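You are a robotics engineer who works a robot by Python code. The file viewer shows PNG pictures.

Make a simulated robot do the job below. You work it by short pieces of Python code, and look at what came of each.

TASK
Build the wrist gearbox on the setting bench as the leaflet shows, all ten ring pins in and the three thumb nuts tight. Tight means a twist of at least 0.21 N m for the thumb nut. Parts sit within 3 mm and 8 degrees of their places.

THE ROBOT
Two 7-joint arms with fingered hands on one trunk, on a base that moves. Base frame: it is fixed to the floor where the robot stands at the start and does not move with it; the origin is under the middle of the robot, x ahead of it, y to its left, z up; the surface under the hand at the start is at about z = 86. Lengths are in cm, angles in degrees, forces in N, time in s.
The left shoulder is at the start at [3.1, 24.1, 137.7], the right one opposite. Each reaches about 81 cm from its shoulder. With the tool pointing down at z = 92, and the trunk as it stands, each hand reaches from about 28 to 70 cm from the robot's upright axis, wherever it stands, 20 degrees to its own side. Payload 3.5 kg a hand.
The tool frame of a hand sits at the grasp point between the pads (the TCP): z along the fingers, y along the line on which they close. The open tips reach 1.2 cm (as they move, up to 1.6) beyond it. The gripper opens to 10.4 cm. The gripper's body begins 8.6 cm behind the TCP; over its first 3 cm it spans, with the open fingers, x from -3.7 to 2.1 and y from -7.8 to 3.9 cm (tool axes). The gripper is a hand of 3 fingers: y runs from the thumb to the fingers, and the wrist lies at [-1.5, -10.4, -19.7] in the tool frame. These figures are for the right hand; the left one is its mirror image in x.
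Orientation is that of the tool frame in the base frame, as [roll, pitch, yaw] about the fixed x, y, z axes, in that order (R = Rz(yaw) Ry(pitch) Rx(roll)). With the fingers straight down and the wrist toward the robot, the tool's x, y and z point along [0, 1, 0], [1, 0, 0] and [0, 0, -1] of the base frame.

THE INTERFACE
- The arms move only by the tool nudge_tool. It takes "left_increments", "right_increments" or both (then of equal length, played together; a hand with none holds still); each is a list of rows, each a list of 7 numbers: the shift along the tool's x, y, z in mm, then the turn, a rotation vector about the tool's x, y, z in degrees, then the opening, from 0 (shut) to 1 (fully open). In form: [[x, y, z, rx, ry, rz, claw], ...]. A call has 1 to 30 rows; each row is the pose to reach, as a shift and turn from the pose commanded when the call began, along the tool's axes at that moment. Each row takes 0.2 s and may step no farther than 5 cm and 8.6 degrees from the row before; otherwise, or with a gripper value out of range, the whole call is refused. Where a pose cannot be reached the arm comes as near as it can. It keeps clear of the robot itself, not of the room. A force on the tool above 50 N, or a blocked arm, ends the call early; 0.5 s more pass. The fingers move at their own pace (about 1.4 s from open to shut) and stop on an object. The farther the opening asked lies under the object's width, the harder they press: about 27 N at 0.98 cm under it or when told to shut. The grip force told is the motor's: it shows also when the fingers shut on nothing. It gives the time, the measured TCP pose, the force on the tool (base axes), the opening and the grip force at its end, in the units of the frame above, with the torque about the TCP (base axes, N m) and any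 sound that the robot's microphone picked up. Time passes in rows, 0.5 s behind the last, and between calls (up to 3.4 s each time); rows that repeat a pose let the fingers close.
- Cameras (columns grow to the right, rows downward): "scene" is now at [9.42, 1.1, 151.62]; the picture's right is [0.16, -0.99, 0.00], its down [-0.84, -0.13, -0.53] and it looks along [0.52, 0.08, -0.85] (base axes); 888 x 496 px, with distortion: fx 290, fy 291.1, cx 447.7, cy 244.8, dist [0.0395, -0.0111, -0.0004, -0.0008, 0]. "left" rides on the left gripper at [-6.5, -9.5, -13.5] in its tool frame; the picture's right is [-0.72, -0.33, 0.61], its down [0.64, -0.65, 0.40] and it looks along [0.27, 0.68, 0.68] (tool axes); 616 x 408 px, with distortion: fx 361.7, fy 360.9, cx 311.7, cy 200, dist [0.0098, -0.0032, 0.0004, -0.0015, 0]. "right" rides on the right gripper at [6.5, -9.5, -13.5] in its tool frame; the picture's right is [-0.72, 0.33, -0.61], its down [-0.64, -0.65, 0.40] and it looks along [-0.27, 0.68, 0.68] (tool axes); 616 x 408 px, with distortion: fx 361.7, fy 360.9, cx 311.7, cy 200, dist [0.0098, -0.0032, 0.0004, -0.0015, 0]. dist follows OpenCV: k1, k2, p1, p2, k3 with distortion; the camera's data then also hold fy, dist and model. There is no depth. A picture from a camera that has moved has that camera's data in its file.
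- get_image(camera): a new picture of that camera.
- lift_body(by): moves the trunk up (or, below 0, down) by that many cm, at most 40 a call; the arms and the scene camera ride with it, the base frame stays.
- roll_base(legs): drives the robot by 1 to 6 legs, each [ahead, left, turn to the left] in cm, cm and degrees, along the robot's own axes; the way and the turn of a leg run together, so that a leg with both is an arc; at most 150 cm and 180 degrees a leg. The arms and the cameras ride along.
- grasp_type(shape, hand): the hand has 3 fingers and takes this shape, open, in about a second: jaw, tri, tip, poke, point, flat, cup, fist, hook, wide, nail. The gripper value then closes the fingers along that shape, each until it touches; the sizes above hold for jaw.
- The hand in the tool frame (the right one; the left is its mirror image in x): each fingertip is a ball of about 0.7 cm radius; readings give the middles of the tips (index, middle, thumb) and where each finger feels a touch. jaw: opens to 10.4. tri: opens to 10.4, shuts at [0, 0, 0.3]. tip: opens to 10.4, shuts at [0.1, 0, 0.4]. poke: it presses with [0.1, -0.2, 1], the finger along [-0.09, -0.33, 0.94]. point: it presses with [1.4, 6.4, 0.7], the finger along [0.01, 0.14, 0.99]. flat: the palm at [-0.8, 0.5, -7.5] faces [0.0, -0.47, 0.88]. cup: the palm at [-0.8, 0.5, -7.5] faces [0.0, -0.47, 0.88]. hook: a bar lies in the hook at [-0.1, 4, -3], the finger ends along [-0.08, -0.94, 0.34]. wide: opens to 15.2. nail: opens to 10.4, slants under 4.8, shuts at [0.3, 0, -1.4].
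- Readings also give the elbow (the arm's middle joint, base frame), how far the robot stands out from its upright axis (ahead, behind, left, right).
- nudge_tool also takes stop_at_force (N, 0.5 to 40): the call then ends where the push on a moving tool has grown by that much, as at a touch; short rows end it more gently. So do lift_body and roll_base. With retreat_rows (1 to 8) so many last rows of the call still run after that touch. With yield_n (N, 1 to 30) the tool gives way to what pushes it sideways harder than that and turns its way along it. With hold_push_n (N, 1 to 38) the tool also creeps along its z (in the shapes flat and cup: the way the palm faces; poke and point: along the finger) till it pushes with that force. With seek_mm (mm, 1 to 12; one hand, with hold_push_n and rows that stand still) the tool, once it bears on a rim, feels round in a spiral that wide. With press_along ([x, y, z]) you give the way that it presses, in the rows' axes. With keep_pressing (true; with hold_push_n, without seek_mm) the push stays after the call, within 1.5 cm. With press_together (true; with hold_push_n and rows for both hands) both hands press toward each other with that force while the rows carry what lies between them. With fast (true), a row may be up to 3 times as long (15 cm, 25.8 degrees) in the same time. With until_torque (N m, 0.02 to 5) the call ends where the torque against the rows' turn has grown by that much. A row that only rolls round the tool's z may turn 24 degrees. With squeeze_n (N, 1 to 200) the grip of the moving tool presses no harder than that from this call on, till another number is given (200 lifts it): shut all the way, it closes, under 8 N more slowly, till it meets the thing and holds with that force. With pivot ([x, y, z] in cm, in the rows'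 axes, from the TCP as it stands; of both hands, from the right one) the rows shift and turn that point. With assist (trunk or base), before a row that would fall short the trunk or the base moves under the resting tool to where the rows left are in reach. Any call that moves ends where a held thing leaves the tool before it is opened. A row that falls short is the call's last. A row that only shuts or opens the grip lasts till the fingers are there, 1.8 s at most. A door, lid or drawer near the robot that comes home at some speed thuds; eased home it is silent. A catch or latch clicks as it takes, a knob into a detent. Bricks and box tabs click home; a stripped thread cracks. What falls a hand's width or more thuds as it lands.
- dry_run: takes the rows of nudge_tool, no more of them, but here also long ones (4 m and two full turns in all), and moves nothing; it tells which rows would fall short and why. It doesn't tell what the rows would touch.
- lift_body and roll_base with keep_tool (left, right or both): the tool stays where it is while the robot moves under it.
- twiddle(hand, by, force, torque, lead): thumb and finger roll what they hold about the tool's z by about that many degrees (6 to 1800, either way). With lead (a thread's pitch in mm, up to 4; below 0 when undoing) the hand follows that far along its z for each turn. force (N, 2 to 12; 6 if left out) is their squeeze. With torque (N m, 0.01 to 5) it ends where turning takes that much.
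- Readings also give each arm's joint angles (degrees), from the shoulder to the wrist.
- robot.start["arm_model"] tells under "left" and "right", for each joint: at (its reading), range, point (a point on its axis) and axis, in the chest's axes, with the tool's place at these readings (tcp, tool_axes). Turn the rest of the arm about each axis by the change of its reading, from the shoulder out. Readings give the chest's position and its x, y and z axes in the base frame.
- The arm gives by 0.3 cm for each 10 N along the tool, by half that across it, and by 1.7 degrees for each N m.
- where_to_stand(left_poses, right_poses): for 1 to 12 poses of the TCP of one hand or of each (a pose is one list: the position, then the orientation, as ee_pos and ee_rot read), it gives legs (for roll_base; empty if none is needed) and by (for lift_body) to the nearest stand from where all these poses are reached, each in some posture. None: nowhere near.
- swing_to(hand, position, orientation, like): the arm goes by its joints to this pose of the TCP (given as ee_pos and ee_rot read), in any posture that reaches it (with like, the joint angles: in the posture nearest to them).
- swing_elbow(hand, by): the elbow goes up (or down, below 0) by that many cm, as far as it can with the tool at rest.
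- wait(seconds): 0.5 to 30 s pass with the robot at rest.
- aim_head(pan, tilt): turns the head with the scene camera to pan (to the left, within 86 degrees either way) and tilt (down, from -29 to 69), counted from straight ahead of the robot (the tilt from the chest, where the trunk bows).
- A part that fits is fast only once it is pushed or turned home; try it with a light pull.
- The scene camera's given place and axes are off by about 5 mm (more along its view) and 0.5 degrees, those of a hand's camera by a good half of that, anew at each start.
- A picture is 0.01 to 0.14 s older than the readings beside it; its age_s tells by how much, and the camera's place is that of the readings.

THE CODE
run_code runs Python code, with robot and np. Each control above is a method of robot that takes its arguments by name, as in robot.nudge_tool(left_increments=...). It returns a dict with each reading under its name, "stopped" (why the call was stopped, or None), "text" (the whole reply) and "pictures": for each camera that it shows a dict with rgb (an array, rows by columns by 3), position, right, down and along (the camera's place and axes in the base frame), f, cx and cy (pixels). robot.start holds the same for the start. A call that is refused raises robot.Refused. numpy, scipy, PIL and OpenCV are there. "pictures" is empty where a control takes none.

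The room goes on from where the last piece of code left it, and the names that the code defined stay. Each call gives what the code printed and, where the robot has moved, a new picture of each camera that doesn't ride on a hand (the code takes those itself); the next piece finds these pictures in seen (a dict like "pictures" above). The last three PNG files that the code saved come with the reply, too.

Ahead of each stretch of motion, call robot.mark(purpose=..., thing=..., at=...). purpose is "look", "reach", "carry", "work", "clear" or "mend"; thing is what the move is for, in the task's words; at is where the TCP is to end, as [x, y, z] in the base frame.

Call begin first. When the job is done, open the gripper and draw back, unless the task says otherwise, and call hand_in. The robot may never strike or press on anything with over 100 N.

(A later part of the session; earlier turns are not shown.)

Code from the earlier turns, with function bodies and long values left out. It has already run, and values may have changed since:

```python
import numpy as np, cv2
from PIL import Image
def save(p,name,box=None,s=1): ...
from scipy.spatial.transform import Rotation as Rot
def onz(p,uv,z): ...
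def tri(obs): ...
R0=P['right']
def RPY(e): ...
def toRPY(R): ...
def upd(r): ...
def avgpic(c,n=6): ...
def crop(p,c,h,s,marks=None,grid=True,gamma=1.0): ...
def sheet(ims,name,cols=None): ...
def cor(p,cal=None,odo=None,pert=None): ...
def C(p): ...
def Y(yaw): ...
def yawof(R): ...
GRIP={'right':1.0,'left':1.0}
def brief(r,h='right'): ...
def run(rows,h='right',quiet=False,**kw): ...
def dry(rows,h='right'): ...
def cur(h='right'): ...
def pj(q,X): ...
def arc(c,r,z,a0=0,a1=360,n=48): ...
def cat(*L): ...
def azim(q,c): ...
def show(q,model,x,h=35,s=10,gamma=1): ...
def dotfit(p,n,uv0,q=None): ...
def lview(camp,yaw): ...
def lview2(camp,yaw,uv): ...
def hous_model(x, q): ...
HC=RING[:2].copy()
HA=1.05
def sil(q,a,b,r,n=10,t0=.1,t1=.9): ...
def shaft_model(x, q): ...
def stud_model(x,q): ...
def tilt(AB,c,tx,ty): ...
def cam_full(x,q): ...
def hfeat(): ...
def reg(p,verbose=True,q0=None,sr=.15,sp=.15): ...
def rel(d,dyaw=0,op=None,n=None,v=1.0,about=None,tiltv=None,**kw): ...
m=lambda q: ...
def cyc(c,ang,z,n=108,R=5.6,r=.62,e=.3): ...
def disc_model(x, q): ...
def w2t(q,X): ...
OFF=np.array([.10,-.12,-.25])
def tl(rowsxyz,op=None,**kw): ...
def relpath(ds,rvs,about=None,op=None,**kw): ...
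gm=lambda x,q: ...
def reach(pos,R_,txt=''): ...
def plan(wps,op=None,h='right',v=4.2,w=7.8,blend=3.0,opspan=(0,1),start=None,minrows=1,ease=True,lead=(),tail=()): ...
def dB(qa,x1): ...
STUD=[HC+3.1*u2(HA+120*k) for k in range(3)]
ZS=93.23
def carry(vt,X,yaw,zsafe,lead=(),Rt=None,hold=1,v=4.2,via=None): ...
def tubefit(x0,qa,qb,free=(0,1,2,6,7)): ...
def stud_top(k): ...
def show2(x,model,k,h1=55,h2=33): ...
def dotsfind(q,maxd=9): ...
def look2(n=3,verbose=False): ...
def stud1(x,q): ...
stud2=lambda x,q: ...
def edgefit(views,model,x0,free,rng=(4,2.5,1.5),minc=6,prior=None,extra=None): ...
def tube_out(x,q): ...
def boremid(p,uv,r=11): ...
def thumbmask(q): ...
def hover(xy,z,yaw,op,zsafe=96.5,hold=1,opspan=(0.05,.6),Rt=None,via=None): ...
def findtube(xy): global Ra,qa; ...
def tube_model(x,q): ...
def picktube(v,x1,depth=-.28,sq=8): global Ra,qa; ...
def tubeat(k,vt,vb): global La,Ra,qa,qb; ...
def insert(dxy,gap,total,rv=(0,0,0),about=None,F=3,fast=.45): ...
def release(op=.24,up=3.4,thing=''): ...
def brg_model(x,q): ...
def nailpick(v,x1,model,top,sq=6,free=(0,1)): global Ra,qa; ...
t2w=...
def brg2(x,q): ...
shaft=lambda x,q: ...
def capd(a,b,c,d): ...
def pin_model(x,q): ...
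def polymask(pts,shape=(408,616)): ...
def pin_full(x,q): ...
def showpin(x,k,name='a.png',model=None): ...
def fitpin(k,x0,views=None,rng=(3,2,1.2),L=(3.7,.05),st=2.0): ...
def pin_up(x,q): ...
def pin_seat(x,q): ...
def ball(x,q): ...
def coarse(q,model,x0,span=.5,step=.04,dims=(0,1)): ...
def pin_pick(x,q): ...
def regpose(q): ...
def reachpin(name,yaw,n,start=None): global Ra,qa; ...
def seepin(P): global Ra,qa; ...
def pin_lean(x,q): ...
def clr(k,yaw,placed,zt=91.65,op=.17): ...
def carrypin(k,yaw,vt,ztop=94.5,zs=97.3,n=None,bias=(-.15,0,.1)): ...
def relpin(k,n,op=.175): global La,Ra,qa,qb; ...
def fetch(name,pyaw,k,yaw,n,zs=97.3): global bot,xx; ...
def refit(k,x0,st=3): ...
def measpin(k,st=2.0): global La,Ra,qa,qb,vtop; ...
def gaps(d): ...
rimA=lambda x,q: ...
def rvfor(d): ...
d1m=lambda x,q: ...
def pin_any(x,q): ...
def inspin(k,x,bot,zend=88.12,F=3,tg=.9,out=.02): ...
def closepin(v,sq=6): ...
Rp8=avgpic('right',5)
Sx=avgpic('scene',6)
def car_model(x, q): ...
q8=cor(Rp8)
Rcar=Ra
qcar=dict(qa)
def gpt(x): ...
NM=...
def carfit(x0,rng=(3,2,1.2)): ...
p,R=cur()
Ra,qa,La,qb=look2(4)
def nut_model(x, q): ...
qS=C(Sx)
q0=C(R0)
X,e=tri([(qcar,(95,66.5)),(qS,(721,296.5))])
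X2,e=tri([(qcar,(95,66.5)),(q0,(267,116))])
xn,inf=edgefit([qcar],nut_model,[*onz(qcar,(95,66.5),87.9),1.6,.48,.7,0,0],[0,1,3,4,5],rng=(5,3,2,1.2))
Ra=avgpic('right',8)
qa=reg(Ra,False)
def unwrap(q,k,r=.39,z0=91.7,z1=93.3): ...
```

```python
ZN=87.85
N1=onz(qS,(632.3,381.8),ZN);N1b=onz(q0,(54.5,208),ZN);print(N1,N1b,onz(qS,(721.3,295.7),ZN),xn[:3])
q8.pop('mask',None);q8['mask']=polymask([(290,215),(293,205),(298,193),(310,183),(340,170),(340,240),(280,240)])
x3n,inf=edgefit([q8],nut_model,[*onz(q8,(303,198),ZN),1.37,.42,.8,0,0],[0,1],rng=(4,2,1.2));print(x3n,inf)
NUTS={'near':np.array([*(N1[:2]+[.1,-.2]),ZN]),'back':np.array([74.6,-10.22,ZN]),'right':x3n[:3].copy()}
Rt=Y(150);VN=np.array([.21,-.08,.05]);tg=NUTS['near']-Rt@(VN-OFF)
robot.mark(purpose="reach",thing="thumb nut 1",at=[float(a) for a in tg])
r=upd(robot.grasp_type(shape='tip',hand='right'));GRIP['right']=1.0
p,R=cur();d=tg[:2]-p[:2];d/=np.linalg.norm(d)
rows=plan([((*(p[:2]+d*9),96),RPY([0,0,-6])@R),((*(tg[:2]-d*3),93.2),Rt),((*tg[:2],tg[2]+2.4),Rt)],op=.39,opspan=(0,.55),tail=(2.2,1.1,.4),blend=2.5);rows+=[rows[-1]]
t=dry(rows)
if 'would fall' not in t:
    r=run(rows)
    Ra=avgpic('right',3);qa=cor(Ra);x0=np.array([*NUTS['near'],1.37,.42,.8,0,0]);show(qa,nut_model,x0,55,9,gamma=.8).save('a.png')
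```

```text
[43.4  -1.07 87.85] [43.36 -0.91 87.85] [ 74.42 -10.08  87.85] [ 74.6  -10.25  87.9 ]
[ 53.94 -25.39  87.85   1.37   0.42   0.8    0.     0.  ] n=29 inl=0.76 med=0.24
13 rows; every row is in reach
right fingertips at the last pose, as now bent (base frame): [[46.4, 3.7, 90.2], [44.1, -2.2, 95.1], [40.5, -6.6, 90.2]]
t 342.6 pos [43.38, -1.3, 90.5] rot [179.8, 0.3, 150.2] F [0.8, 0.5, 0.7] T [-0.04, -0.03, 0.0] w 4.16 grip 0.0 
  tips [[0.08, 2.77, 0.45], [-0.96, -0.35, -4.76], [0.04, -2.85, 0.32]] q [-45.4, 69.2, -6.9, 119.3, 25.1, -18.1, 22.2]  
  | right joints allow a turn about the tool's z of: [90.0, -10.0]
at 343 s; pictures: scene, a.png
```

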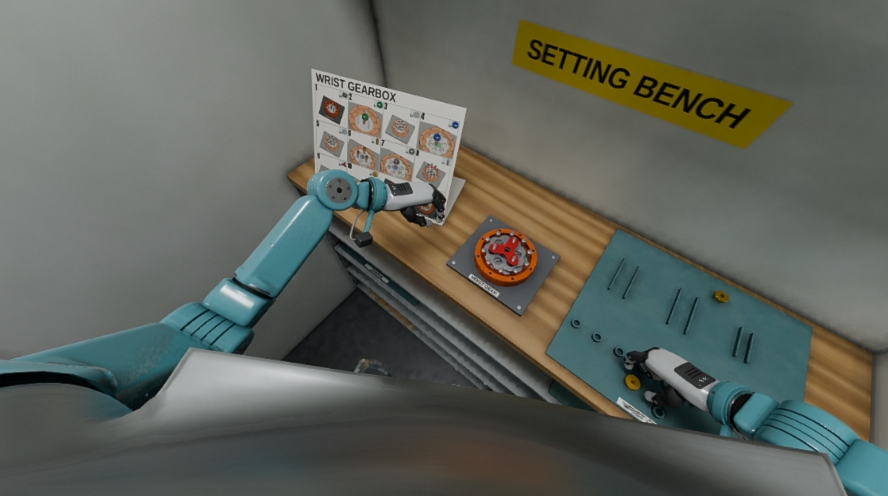

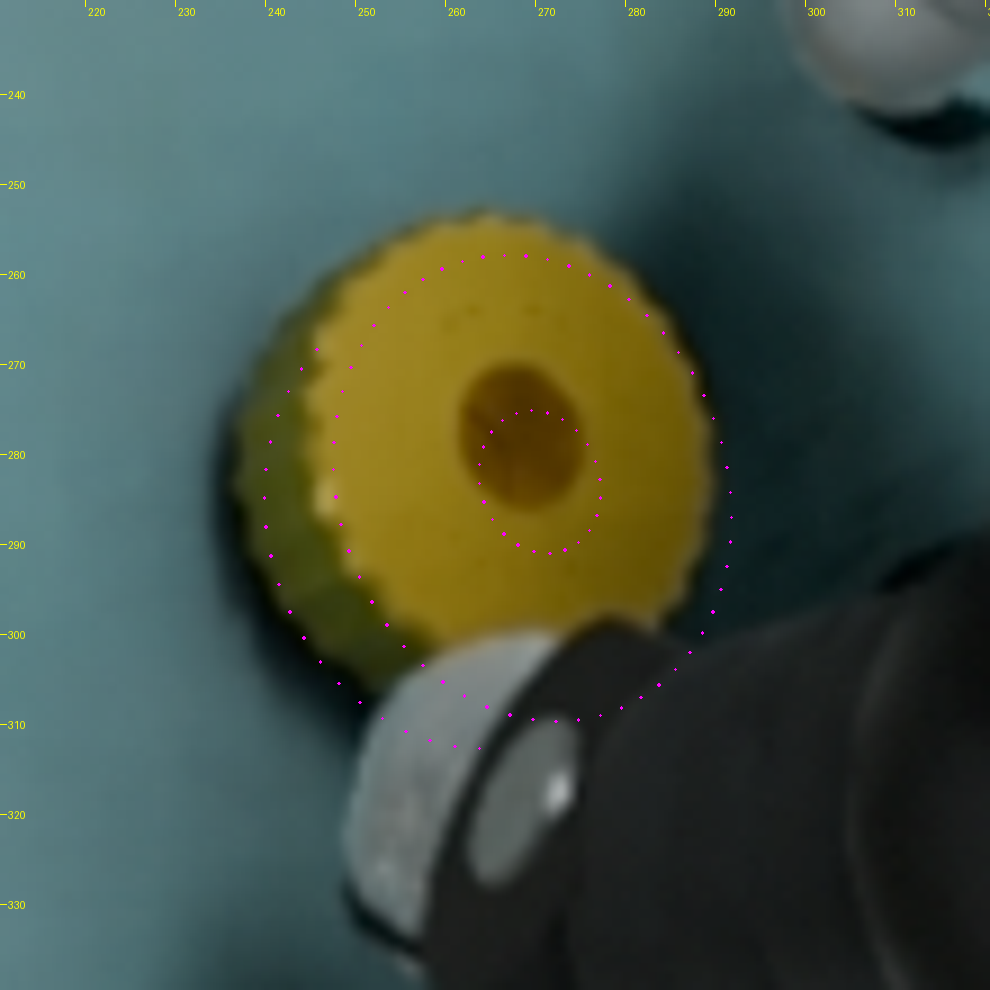

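```python
TN=polymask([(247,322),(250,308),(257,301),(268,298),(278,296),(290,299),(310,290),(330,285),(330,380),(250,380)]);qa['mask']=TN
x1,inf=edgefit([qa],nut_model,[*onz(qa,(268.5,278),ZN),1.39,.43,.8,0,0],[0,1,3,4,5],rng=(3,2,1.2));v=w2t(qa,x1[:3])+OFF;print(x1,inf,v)
qh=dict(qa);uvh=pj(qa,x1[:3])[0]
d=v-VN;r=tl([(*(d[:2]*.7),d[2]*.22),(*d[:2],d[2]*.45),(*d[:2],d[2]*.68),(*d[:2],d[2]*.87),d],stop_at_force=3)
Ra=avgpic('right',3);qa=cor(Ra);qa['mask']=TN
x2,inf=edgefit([qa],nut_model,x1,[0,1,2],rng=(7,4,2,1.2));v=w2t(qa,x2[:3])+OFF;print(x2,inf,v)
print(tri([(qh,uvh),(qa,pj(qa,x2[:3])[0])]))
show(qa,nut_model,x2,55,9,gamma=.7).save('a.png')
```

```text
[43.36 -1.03 87.85  1.38  0.43  0.85  0.    0.  ] n=82 inl=0.82 med=0.20 [0.26 0.03 2.36]
t 343.9 pos [43.53, -1.15, 88.08] rot [179.8, 0.4, 150.3] F [0.7, 0.0, 0.9] T [-0.02, 0.01, 0.01] w 4.16 grip 0.0 
  tips [[0.08, 2.77, 0.45], [-0.96, -0.35, -4.76], [0.04, -2.85, 0.32]] q [-38.2, 66.5, -14.5, 114.6, 25.5, -16.8, 19.4]  
  | right joints allow a turn about the tool's z of: [80.0, -10.0]
[43.42 -1.02 87.93  1.38  0.43  0.85  0.    0.  ] n=88 inl=0.84 med=0.21 [ 0.28 -0.12 -0.04]
(array([42.71, -1.38, 88.88]), [array([0.1, 0.1]), array([-0.1, -0.1])])
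at 344 s; pictures: scene, a.png
```

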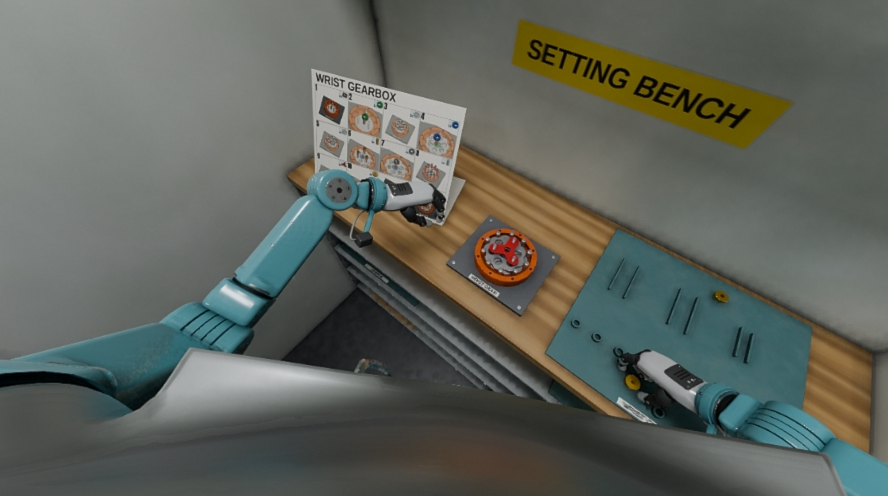

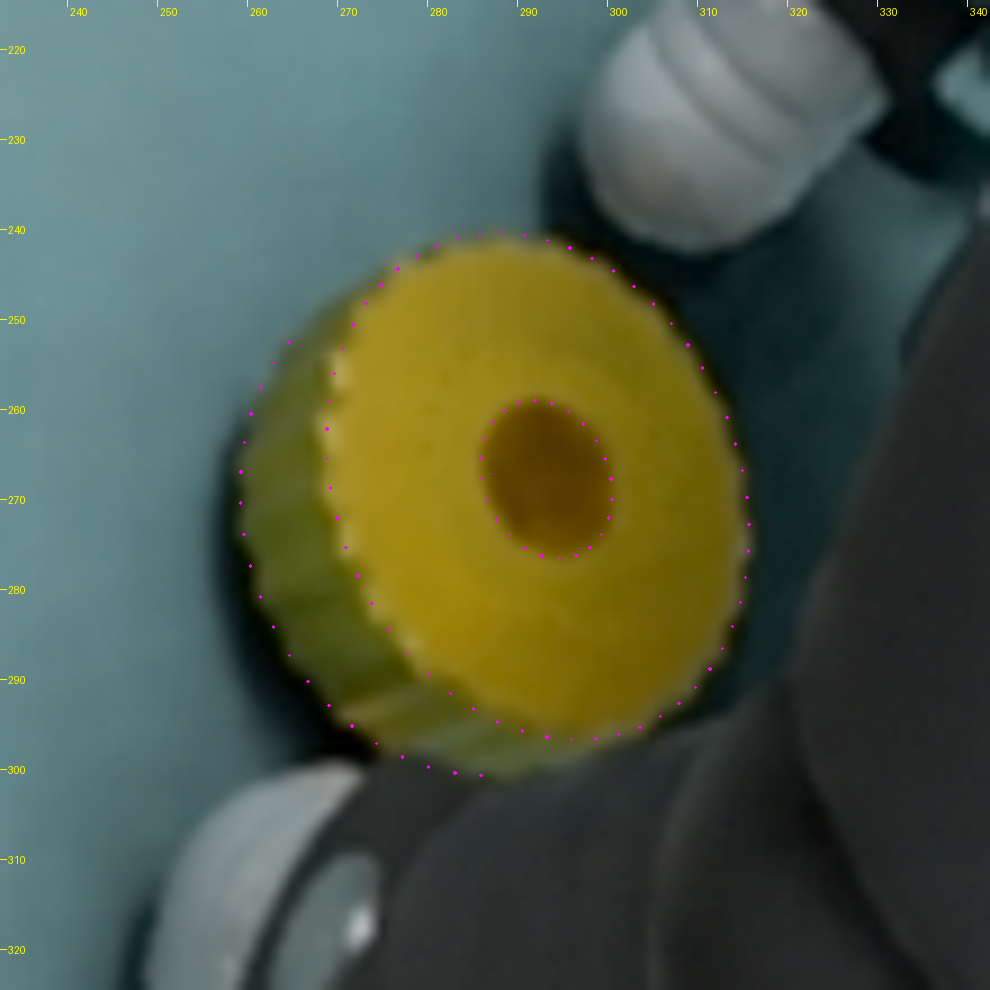

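```python
r=run([[.6,0,0,0,0,0,.33],[.6,0,0,0,0,0,0.0]],squeeze_n=7)
Ra=avgpic('right',3);qa=cor(Ra)
TN2=polymask([(254,312),(257,298),(264,290),(275,287),(284,285),(296,288),(312,283),(330,278),(330,380),(255,380)]);qa['mask']=TN2
x3,inf=edgefit([qa],nut_model,x2,[0,1,2,6,7],rng=(4,2,1.2),prior={6:(0,3),7:(0,3)});v=w2t(qa,x3[:3])+OFF;print(x3,inf,v)
show(qa,nut_model,x3,55,9,gamma=.7).save('a.png')
```

```text
t 345.8 pos [43.46, -1.05, 88.09] rot [179.8, 0.4, 150.1] F [-1.0, 0.0, 0.5] T [0.0, -0.02, -0.04] w 2.56 grip 7.2 
  tips [[0.18, 1.91, 0.29], [-0.79, -0.4, -5.47], [-0.05, -1.86, 0.22]] q [-38.0, 66.4, -14.6, 114.5, 25.5, -16.8, 19.3]  
  | right_touch: [[-0.06, 1.44, 0.23], -, [0.15, -1.27, 0.26]]
  | right joints allow a turn about the tool's z of: [80.0, -10.0]
[43.6  -0.8  87.65  1.38  0.43  0.85 -4.04 -1.86] n=77 inl=0.74 med=0.35 [0.26 0.23 0.05]
at 346 s; pictures: scene, a.png
```

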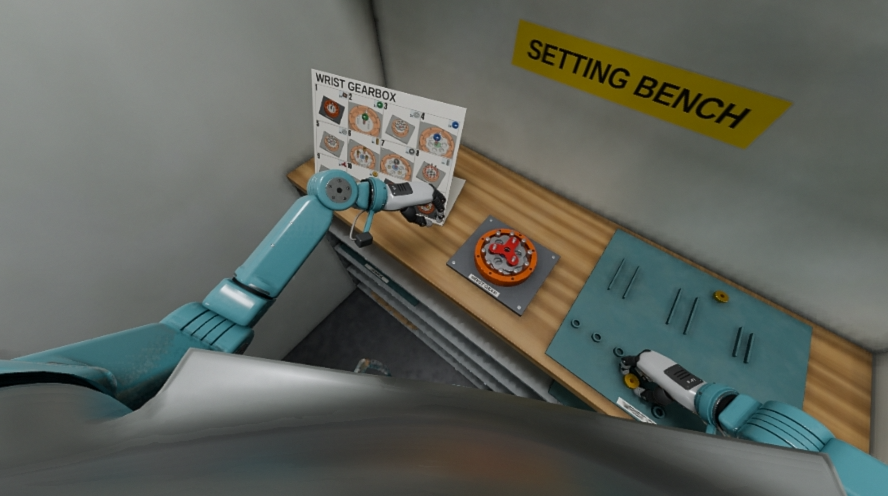

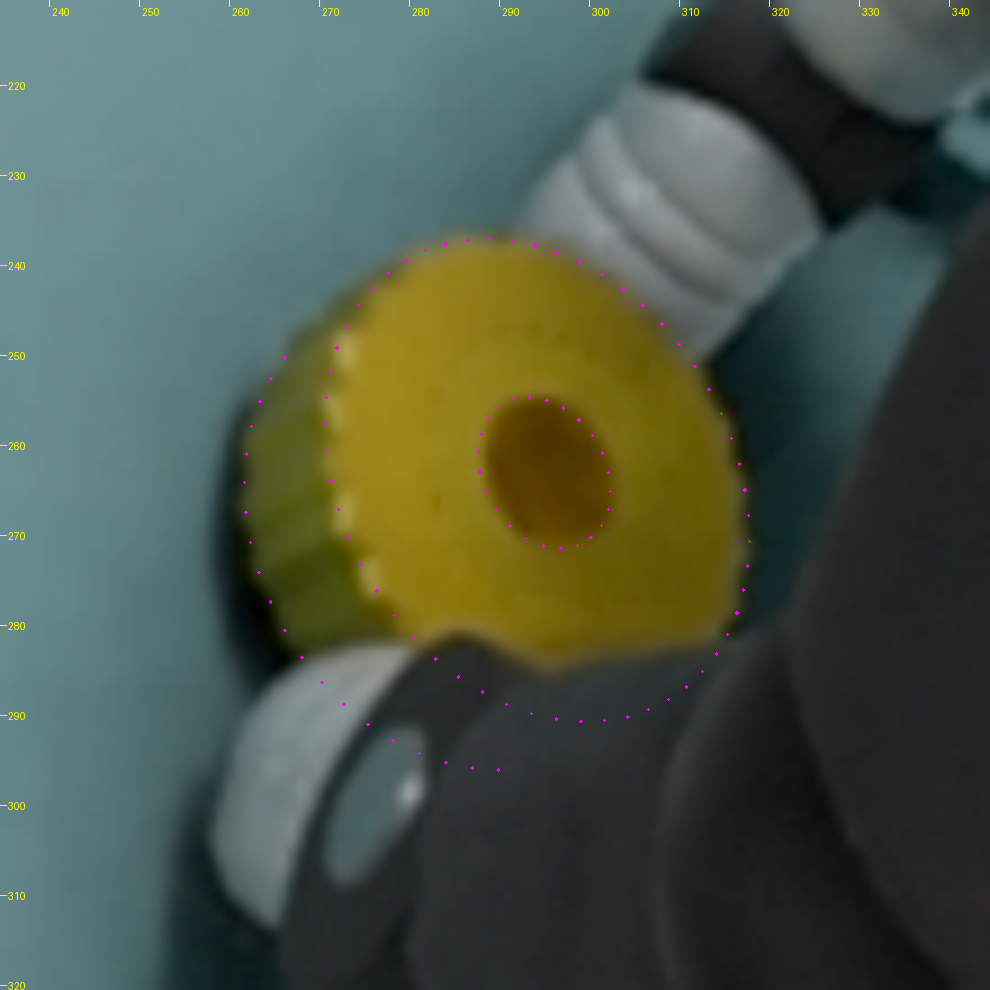

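```python
robot.mark(purpose="carry",thing="thumb nut 1",at=[float(STUD[2][0]),float(STUD[2][1]),94.6])
vn=w2t(qa,x3[:3])
r=relpath([[0,0,.3],[0,0,.9],[0,0.1,1.7]],[(0,0,0)]*3)
Ra=avgpic('right',3);qa=cor(Ra);qa['mask']=TN2
x4,inf=edgefit([qa],nut_model,[*t2w(qa,vn),*x3[3:]],[0,1,2,6,7],rng=(4,2,1.2),prior={6:(0,5),7:(0,5)});v=w2t(qa,x4[:3])+OFF;print(x4,inf,v)
show(qa,nut_model,x4,55,9,gamma=.7).save('a.png')
```

```text
t 346.9 pos [43.44, -1.06, 89.75] rot [179.8, 0.4, 150.1] F [0.0, 0.4, -0.3] T [0.02, 0.02, -0.02] w 2.57 grip 6.6 
  tips [[0.18, 1.91, 0.29], [-0.92, -0.17, -5.77], [0.07, -1.92, 0.4]] q [-42.7, 68.4, -9.5, 118.2, 25.2, -18.2, 21.4]  
  | right_touch: [[0.0, 1.41, 0.27], -, [0.15, -1.31, 0.36]]
  | right joints allow a turn about the tool's z of: [90.0, -10.0]
[43.73 -0.48 89.03  1.38  0.43  0.85 -1.4  -0.81] n=72 inl=0.65 med=0.36 [0.15 0.47 0.45]
at 347 s; pictures: scene, a.png
```

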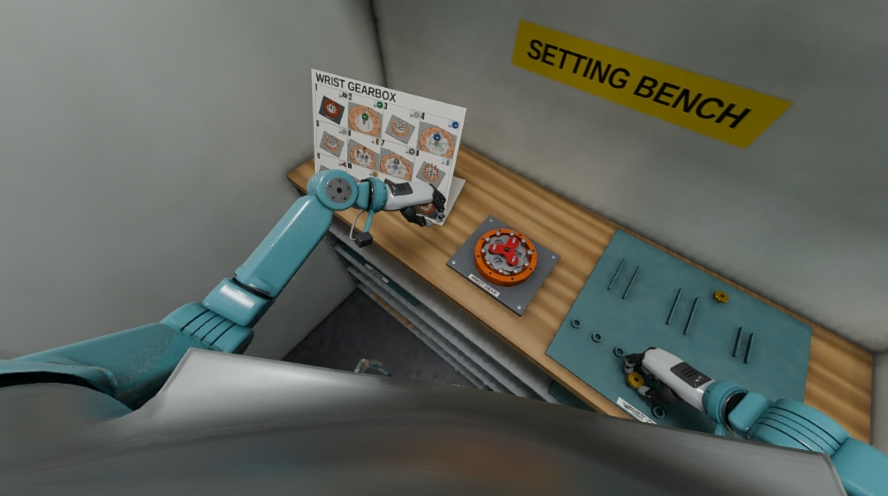

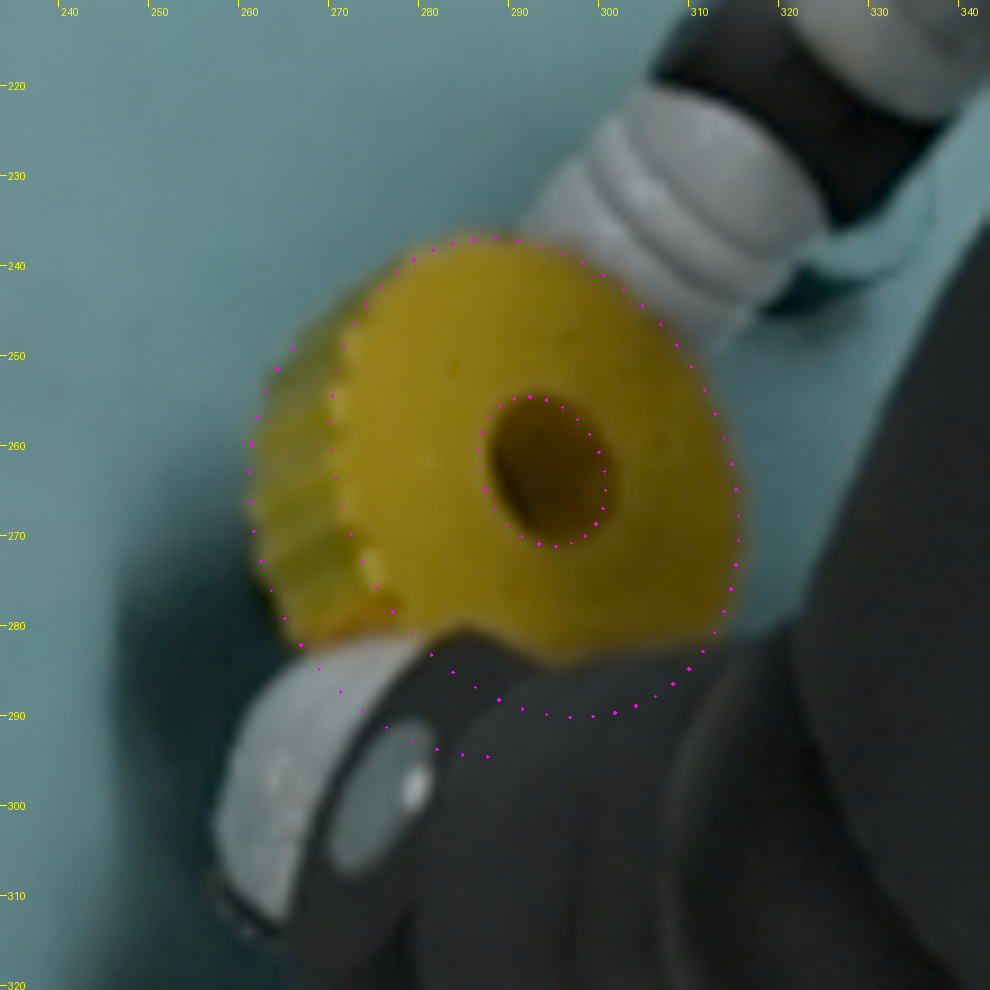

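```python
uvn=pj(qa,x3[:3]*0+t2w(qa,vn))[0]
vn=np.array([.29,.14,-.06])-OFF
def carrynut(k,yaw,vn,n,ztop=95.15,lead=(1.2,2.4)):
    p,R=cur();Rt=Y(yaw);tg=np.array([*STUD[k],ztop])-Rt@vn+[-.1,0,.1]
    d=tg[:2]-p[:2];d/=np.linalg.norm(d);dy=((yaw-yawof(R)+180)%360-180)
    wp=[((*(p[:2]+d*2),max(p[2]+3,92.5)),RPY([0,0,dy*.04])@R),((*(tg[:2]-d*8),97.2),RPY([0,0,-dy*.15])@Rt),((*tg[:2],tg[2]+1.5),Rt),(tg,Rt)]
    rows=plan(wp,lead=lead,tail=(2.2,1.1,.4),blend=2.5,v=4.0,w=7.5);rows+=[rows[-1]]
    t=robot.dry_run(right_increments=rows)['text']
    if 'would fall short' in t: print('NOT RUN',t);return None
    return run(rows)
def nutpred(q,vn):
    Rw=regpose(q)[1];nz=-Rw[:,2]
    return np.array([*t2w(q,vn),1.38,.43,.85,-np.degrees(nz[1]),np.degrees(nz[0])])
def shownut(x,k,name='a.png'):
    s_=stud_top(k)
    sheet([crop(Ra,pj(qa,x[:3]-[0,0,.9])[0],48,9,np.vstack([pj(qa,nut_model(x,qa)[0]),pj(qa,s_)]),gamma=.7),crop(La,pj(qb,x[:3]-[0,0,1.1])[0],33,13,np.vstack([pj(qb,nut_model(x,qb)[0]),pj(qb,s_)]),gamma=.7)],name)
r=carrynut(2,198,vn,1)
if r:
    Ra,qa,La,qb=look2(4);x0=nutpred(qa,vn);print(x0,x0[:2]-STUD[2]);shownut(x0,2)
```

```text
t 350.0 pos [49.88, 31.38, 95.59] rot [179.6, -0.2, -162.2] F [0.8, 0.6, -0.4] T [-0.01, 0.03, -0.01] w 2.57 grip 6.8 
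  tips [[0.18, 1.91, 0.29], [-0.92, -0.17, -5.77], [0.07, -1.92, 0.4]] q [40.6, 27.8, -52.1, 82.3, 71.3, -62.0, -44.6]  
  | right_touch: [[0.0, 1.33, 0.27], -, [0.12, -1.34, 0.29]]
  | right joints allow a turn about the tool's z of: [140.0, -70.0]
[49.79 31.52 95.36  1.38  0.43  0.85  0.25  0.43] [0.14 0.09]
at 350 s; pictures: scene, a.png
```

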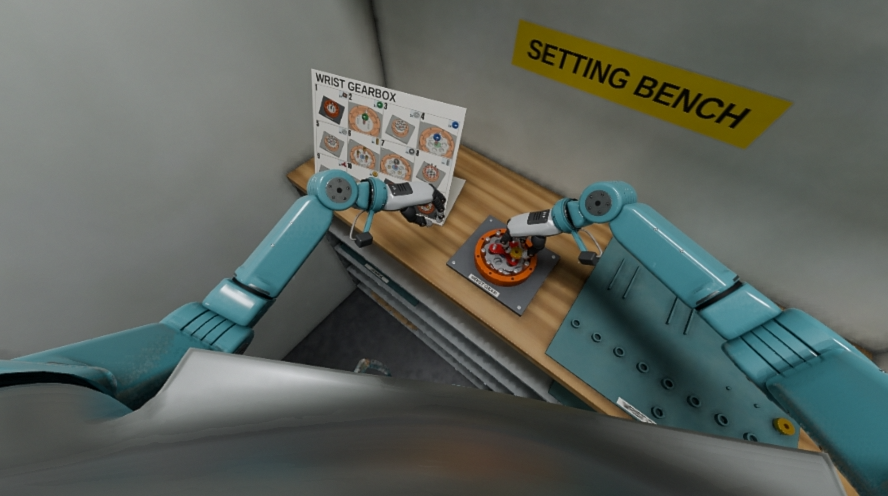

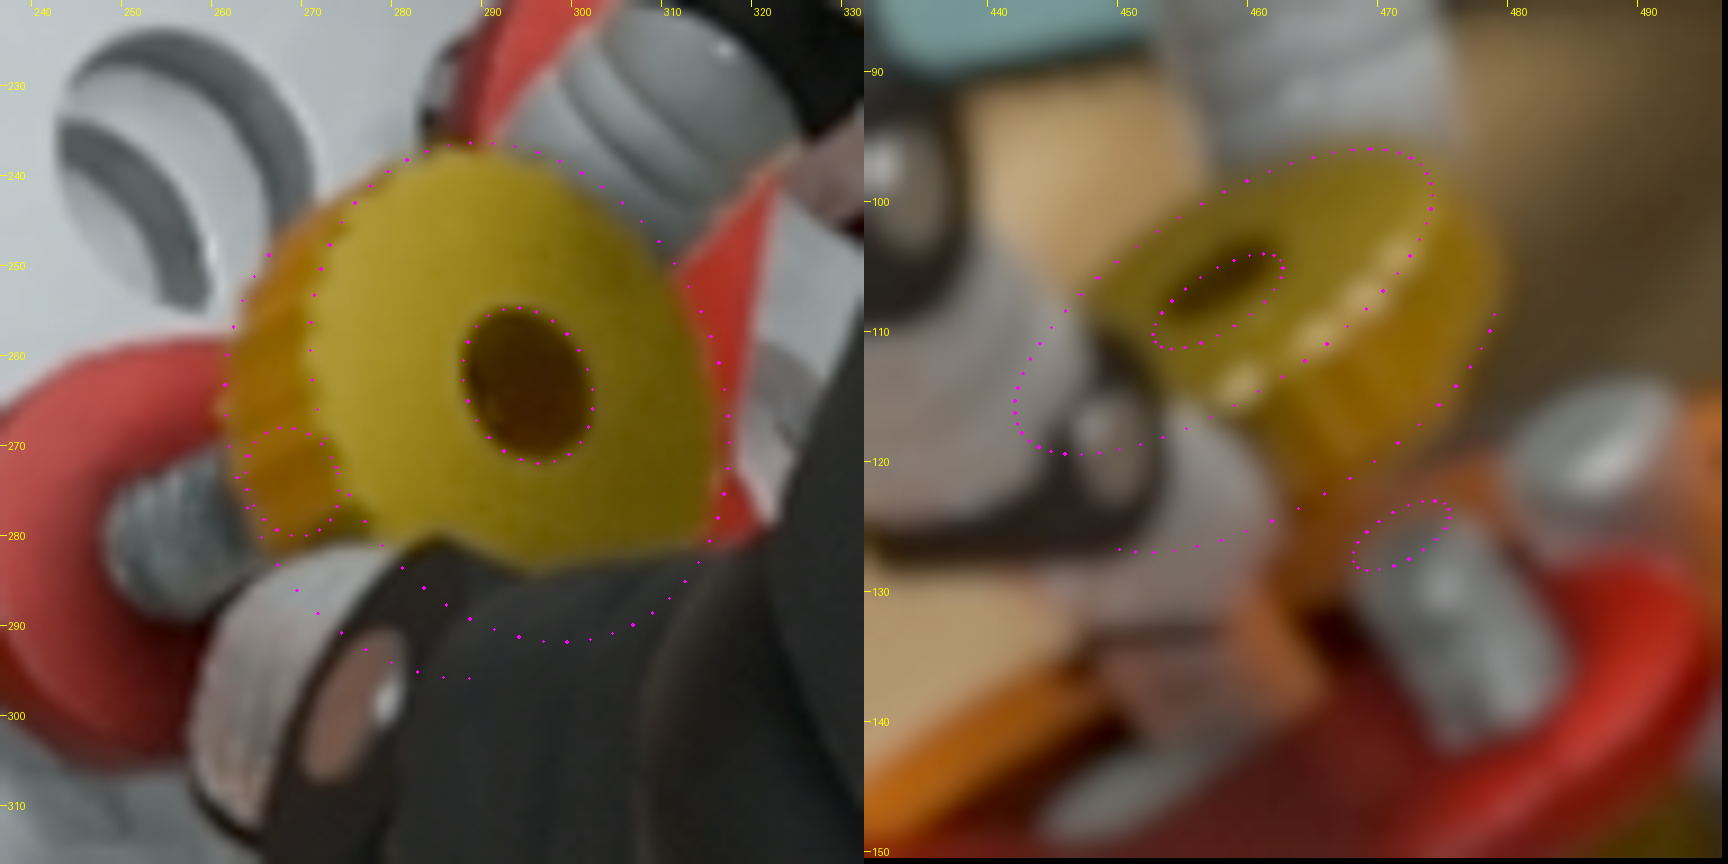

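```python
qa['mask']=polymask([(254,312),(257,296),(264,284),(275,280),(284,278),(296,282),(312,279),(330,276),(330,380),(255,380)])
qb['mask']=polymask([(430,95),(441,100),(449,108),(454,114),(460,118),(464,124),(462,132),(430,135)])
def nutfit(x0,k,free=(0,1,2,6,7),H=1.3):
    x,inf=edgefit([qa,qb],nut_model,x0,free,rng=(3,2,1.2),minc=4)
    T=Rot.from_rotvec(np.radians([x[6],x[7],0])).as_matrix();b=x[:3]-T[:,2]*H
    print(x,inf,'top off',x[:2]-STUD[k],'bottom off',b[:2]-STUD[k],'z %.2f'%b[2],'tool',w2t(qa,x[:3])+OFF);shownut(x,k);return x,b
xn1,bn=nutfit(x0,2,free=(0,1,2,3,4,5,6,7))
```

```text
[49.76 31.5  95.38  1.34  0.43  0.83 -1.9  -2.81] n=139 inl=0.64 med=0.40 top off [0.12 0.06] bottom off [0.18 0.02] z 94.08 tool [ 0.33  0.12 -0.07]
at 350 s; pictures: a.png
```

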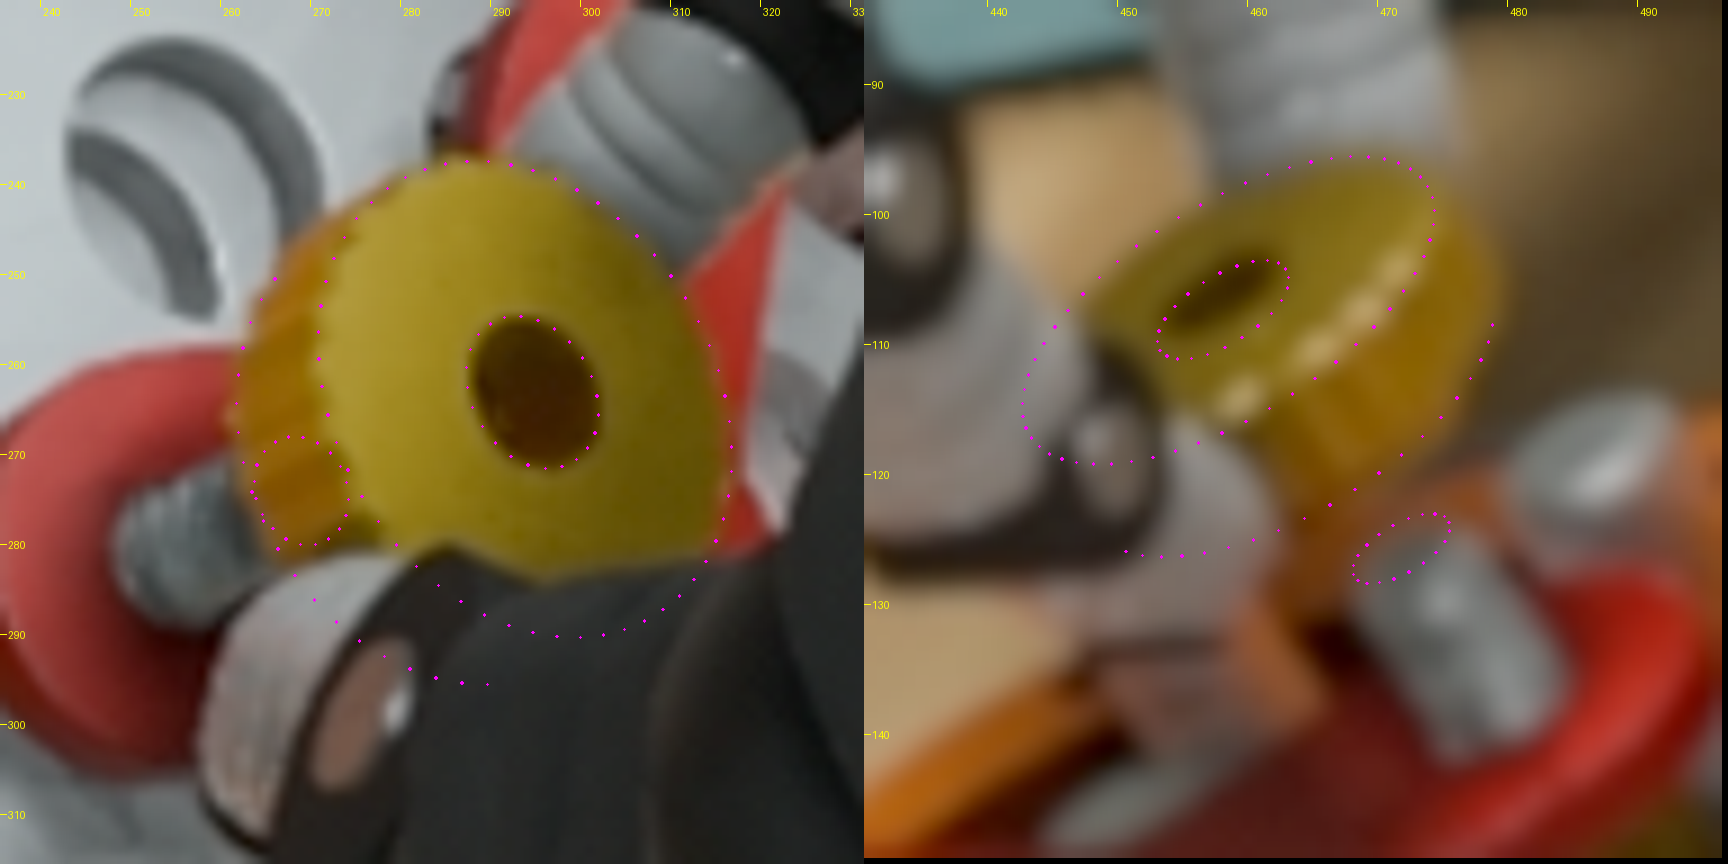

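```python
def setnut(k,x,b,rv=None,total=1.7,F=3):
    global vn,Rnt
    p,R=regpose(qa);rv=np.array([-x[6],-x[7],0]) if rv is None else np.array(rv,float);dxy=STUD[k]-b[:2];gap=b[2]-ZS
    vn=w2t(qa,x[:3])
    zs=[gap*.4,gap*.75,gap,gap+.15,gap+.3,gap+.5,gap+.7,gap+.9]
    return relpath([[*dxy,-z] for z in zs],[rv]*len(zs),b-p,stop_at_force=F)
r=setnut(2,xn1,bn,rv=(1.7,3.2,0))
Ra,qa,La,qb=look2(4);qa['mask']=polymask([(254,312),(257,296),(264,284),(275,280),(284,278),(296,282),(312,279),(330,276),(330,380),(255,380)])
x0=np.array([*t2w(qa,vn),1.36,.43,.83,0,0]);print(x0[:3],x0[:2]-STUD[2]);xn2,bn=nutfit(x0,2)
```

```text
t 351.9 pos [49.65, 31.16, 93.99] rot [177.0, -2.6, -161.9] F [1.2, 1.1, 0.5] T [-0.04, -0.01, -0.03] w 2.55 grip 7.1 
  tips [[0.02, 1.87, 0.44], [-0.92, -0.17, -5.77], [-0.07, -1.76, 0.21]] q [38.9, 26.7, -50.7, 77.4, 75.7, -60.4, -50.5]  
  | right_touch: [[-0.03, 1.49, 0.33], -, [0.02, -1.26, 0.35]]
  | right joints allow a turn about the tool's z of: [140.0, -60.0]
[49.59 31.38 93.63] [-0.05 -0.05]
[49.63 31.46 93.68  1.36  0.43  0.83  0.58 -3.03] n=160 inl=0.58 med=0.41 top off [-0.02  0.02] bottom off [0.05 0.04] z 92.38 tool [ 0.27  0.19 -0.12]
at 352 s; pictures: scene, a.png
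```

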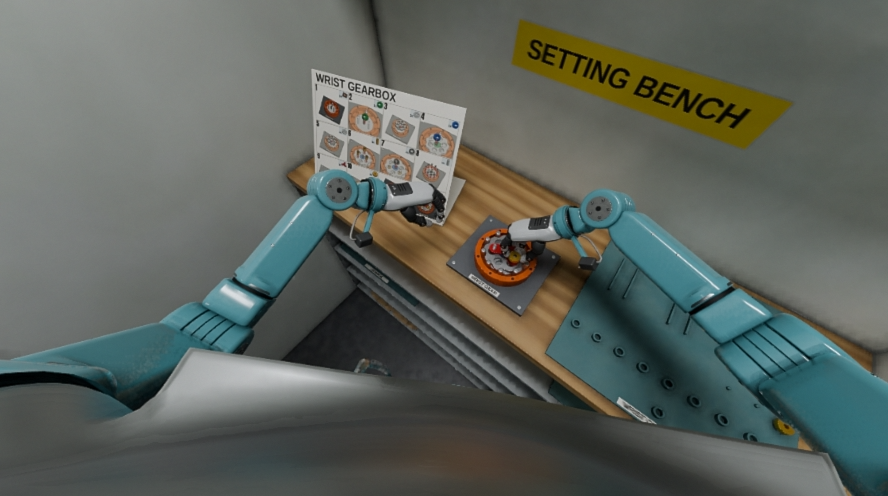

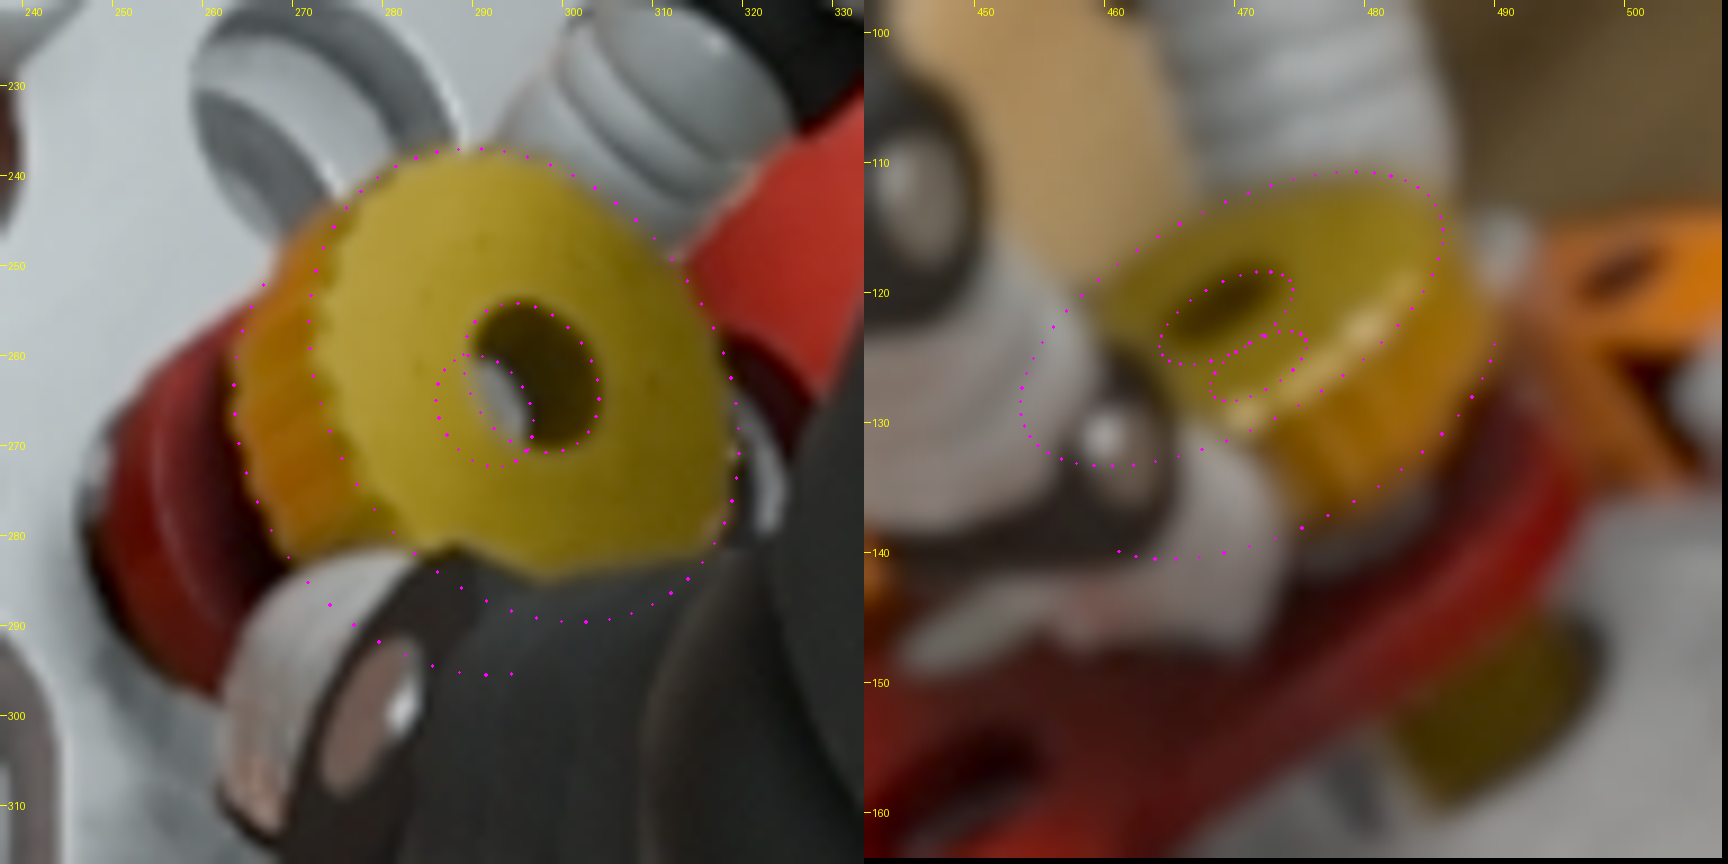

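```python
p,R=regpose(qa);piv=np.array([*STUD[2],xn2[2]-.35]);rvu=np.degrees(Rot.from_matrix(Y(yawof(R))@R.T).as_rotvec());print(rvu)
r=relpath([[.04,.04,-.1],[.05,.05,-.2],[.05,.05,-.35],[.05,.05,-.5],[.05,.05,-.65],[.05,.05,-.8]],[rvu*.5,rvu,rvu,rvu,rvu,rvu],piv-p,stop_at_force=3.5)
NMK=polymask([(254,312),(257,296),(264,284),(275,280),(284,278),(296,282),(312,279),(330,276),(330,380),(255,380)])
def nutnow(k,z0=None):
    global Ra,qa,La,qb
    Ra,qa,La,qb=look2(3);qa['mask']=NMK
    if z0 is None: z0=t2w(qa,vn)[2]
    best=None
    for dz in (-.25,0,.25):
        x,inf=edgefit([qa,qb],nut_model,[*STUD[k],z0+dz,1.36,.43,.83,0,0],[0,1,2],rng=(3,2,1.2),minc=4,prior={0:(STUD[k][0],.03),1:(STUD[k][1],.03)})
        s=float(inf.split('inl=')[1][:4])*int(inf.split()[0][2:])
        if best is None or s>best[0]: best=(s,x,inf)
    s,x,inf=best;print('nut top z %.2f'%x[2],x[:2]-STUD[k],inf,'in tool',w2t(qa,x[:3])+OFF,'hand',toRPY(regpose(qa)[1]));shownut(x,k);return x
xn3=nutnow(2)
```

```text
[-2.1  -3.43  0.07]
t 353.1 pos [49.66, 31.27, 94.05] rot [-179.9, -0.3, -161.9] F [-0.7, 0.5, 1.5] T [0.06, 0.02, 0.02] w 2.41 grip 6.2 
  tips [[0.02, 1.87, 0.44], [-0.92, -0.17, -5.77], [-0.06, -1.89, 0.3]] q [39.8, 26.7, -52.5, 79.5, 70.9, -60.6, -46.7] STOP stopped in row 4 (right hand): the force on the tool changed by as much as was asked; the commanded pose now lies on the row's line, as far along as the tool got
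  | right_touch: [[-0.02, 1.42, 0.32], -, [0.07, -1.3, 0.26]]
  | right joints allow a turn about the tool's z of: [130.0, -70.0]
  | stopped in row 4 (right hand): the force on the tool changed by as much as was asked; the commanded pose now lies on the row's line, as far along as the tool got
nut top z 93.69 [0.01 0.01] n=156 inl=0.42 med=0.63 in tool [ 0.31  0.11 -0.12] hand [ 179.98   -0.39 -161.98]
at 353 s; pictures: scene, a.png
```

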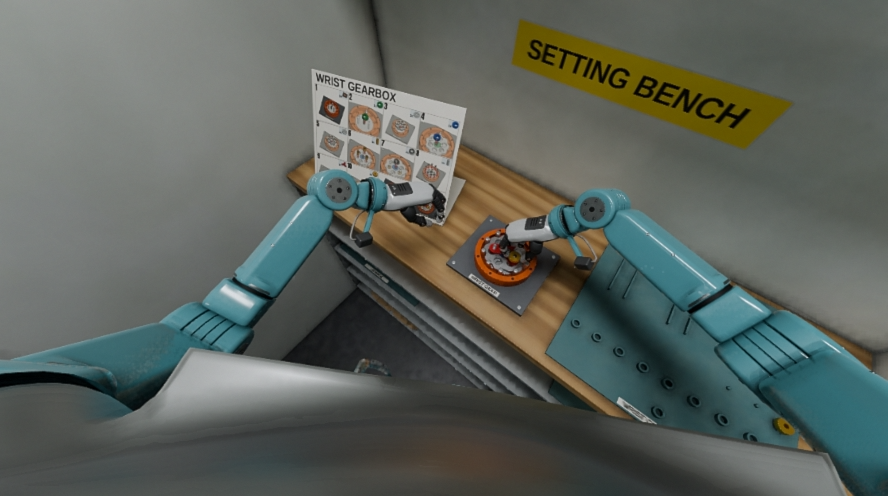

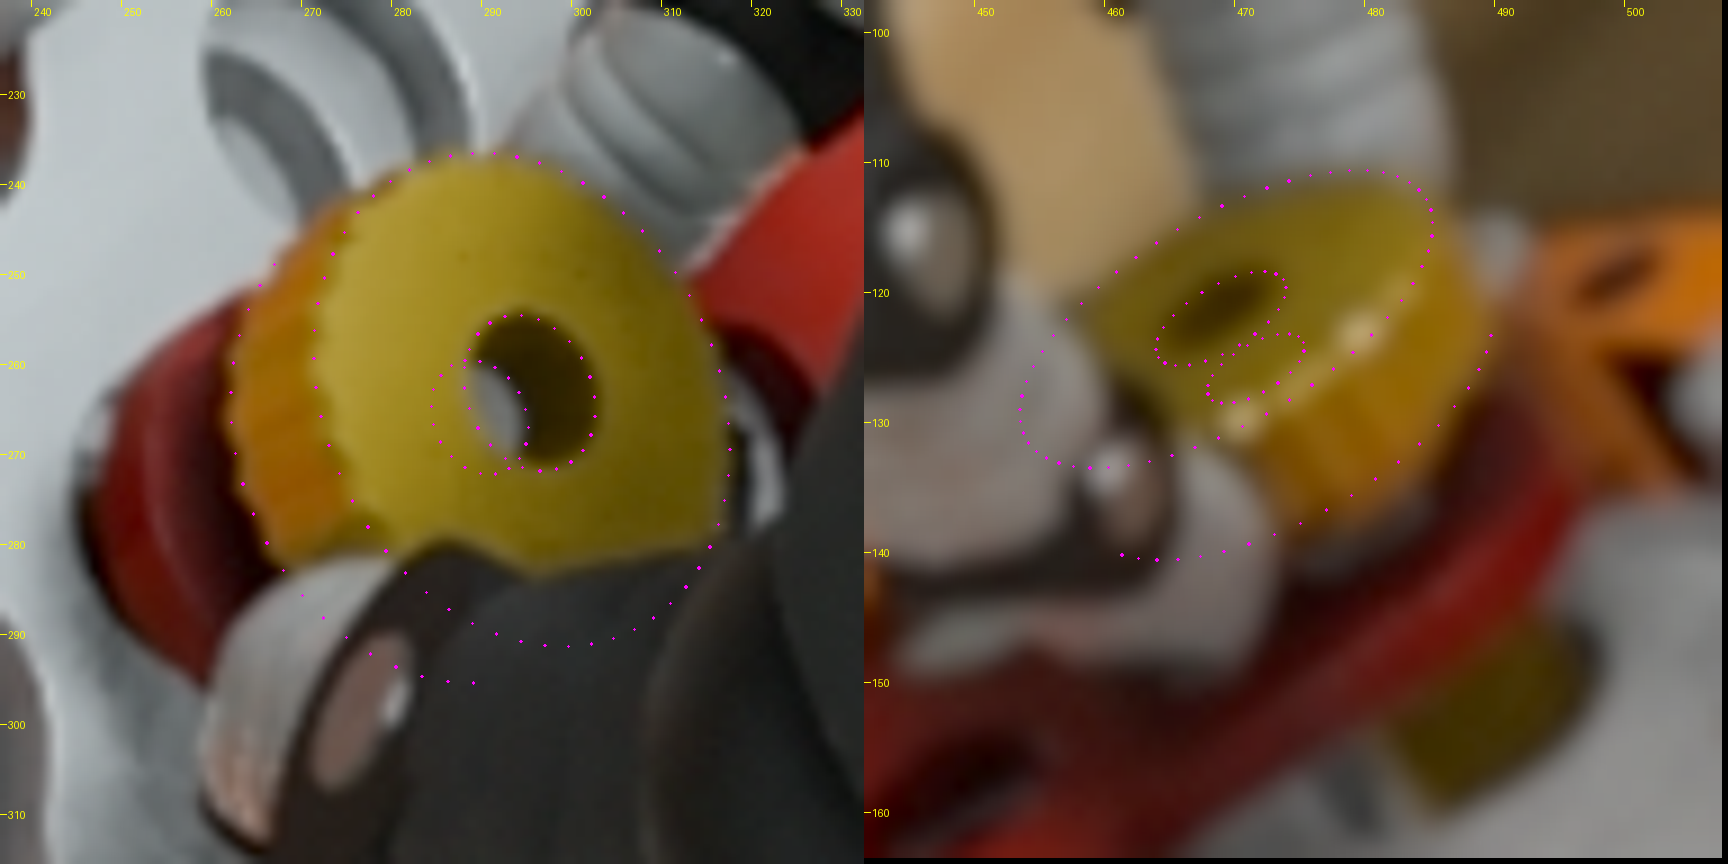

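```python
p,R=cur();robot.mark(purpose="work",thing="thumb nut 1",at=[float(p[0]),float(p[1]),float(p[2]-.55)])
r=upd(robot.twiddle(hand='right',by=720,force=6,torque=.27,lead=1.25));brief(r)
GRIP['right']=r['right_width']/10.4
xn3=nutnow(2,93.45)
```

```text
t 389.2 pos [49.74, 31.19, 93.58] rot [-179.9, -0.3, -161.9] F [0.3, 0.4, -0.7] T [-0.02, 0.02, -0.03] w 2.96 grip 0.0 
  tips [[0.6, 2.23, 0.42], [-0.93, -0.24, -5.08], [-0.51, -2.1, 0.29]] q [39.6, 26.5, -52.5, 78.9, 70.9, -60.3, -47.1]  
  | fingers rolled: 723.0
  | strokes: 18
nut top z 93.39 [-0.01 -0.01] n=156 inl=0.58 med=0.45 in tool [ 0.39  0.14 -0.14] hand [-179.94   -0.36 -162.04]
at 389 s; pictures: scene, a.png
```

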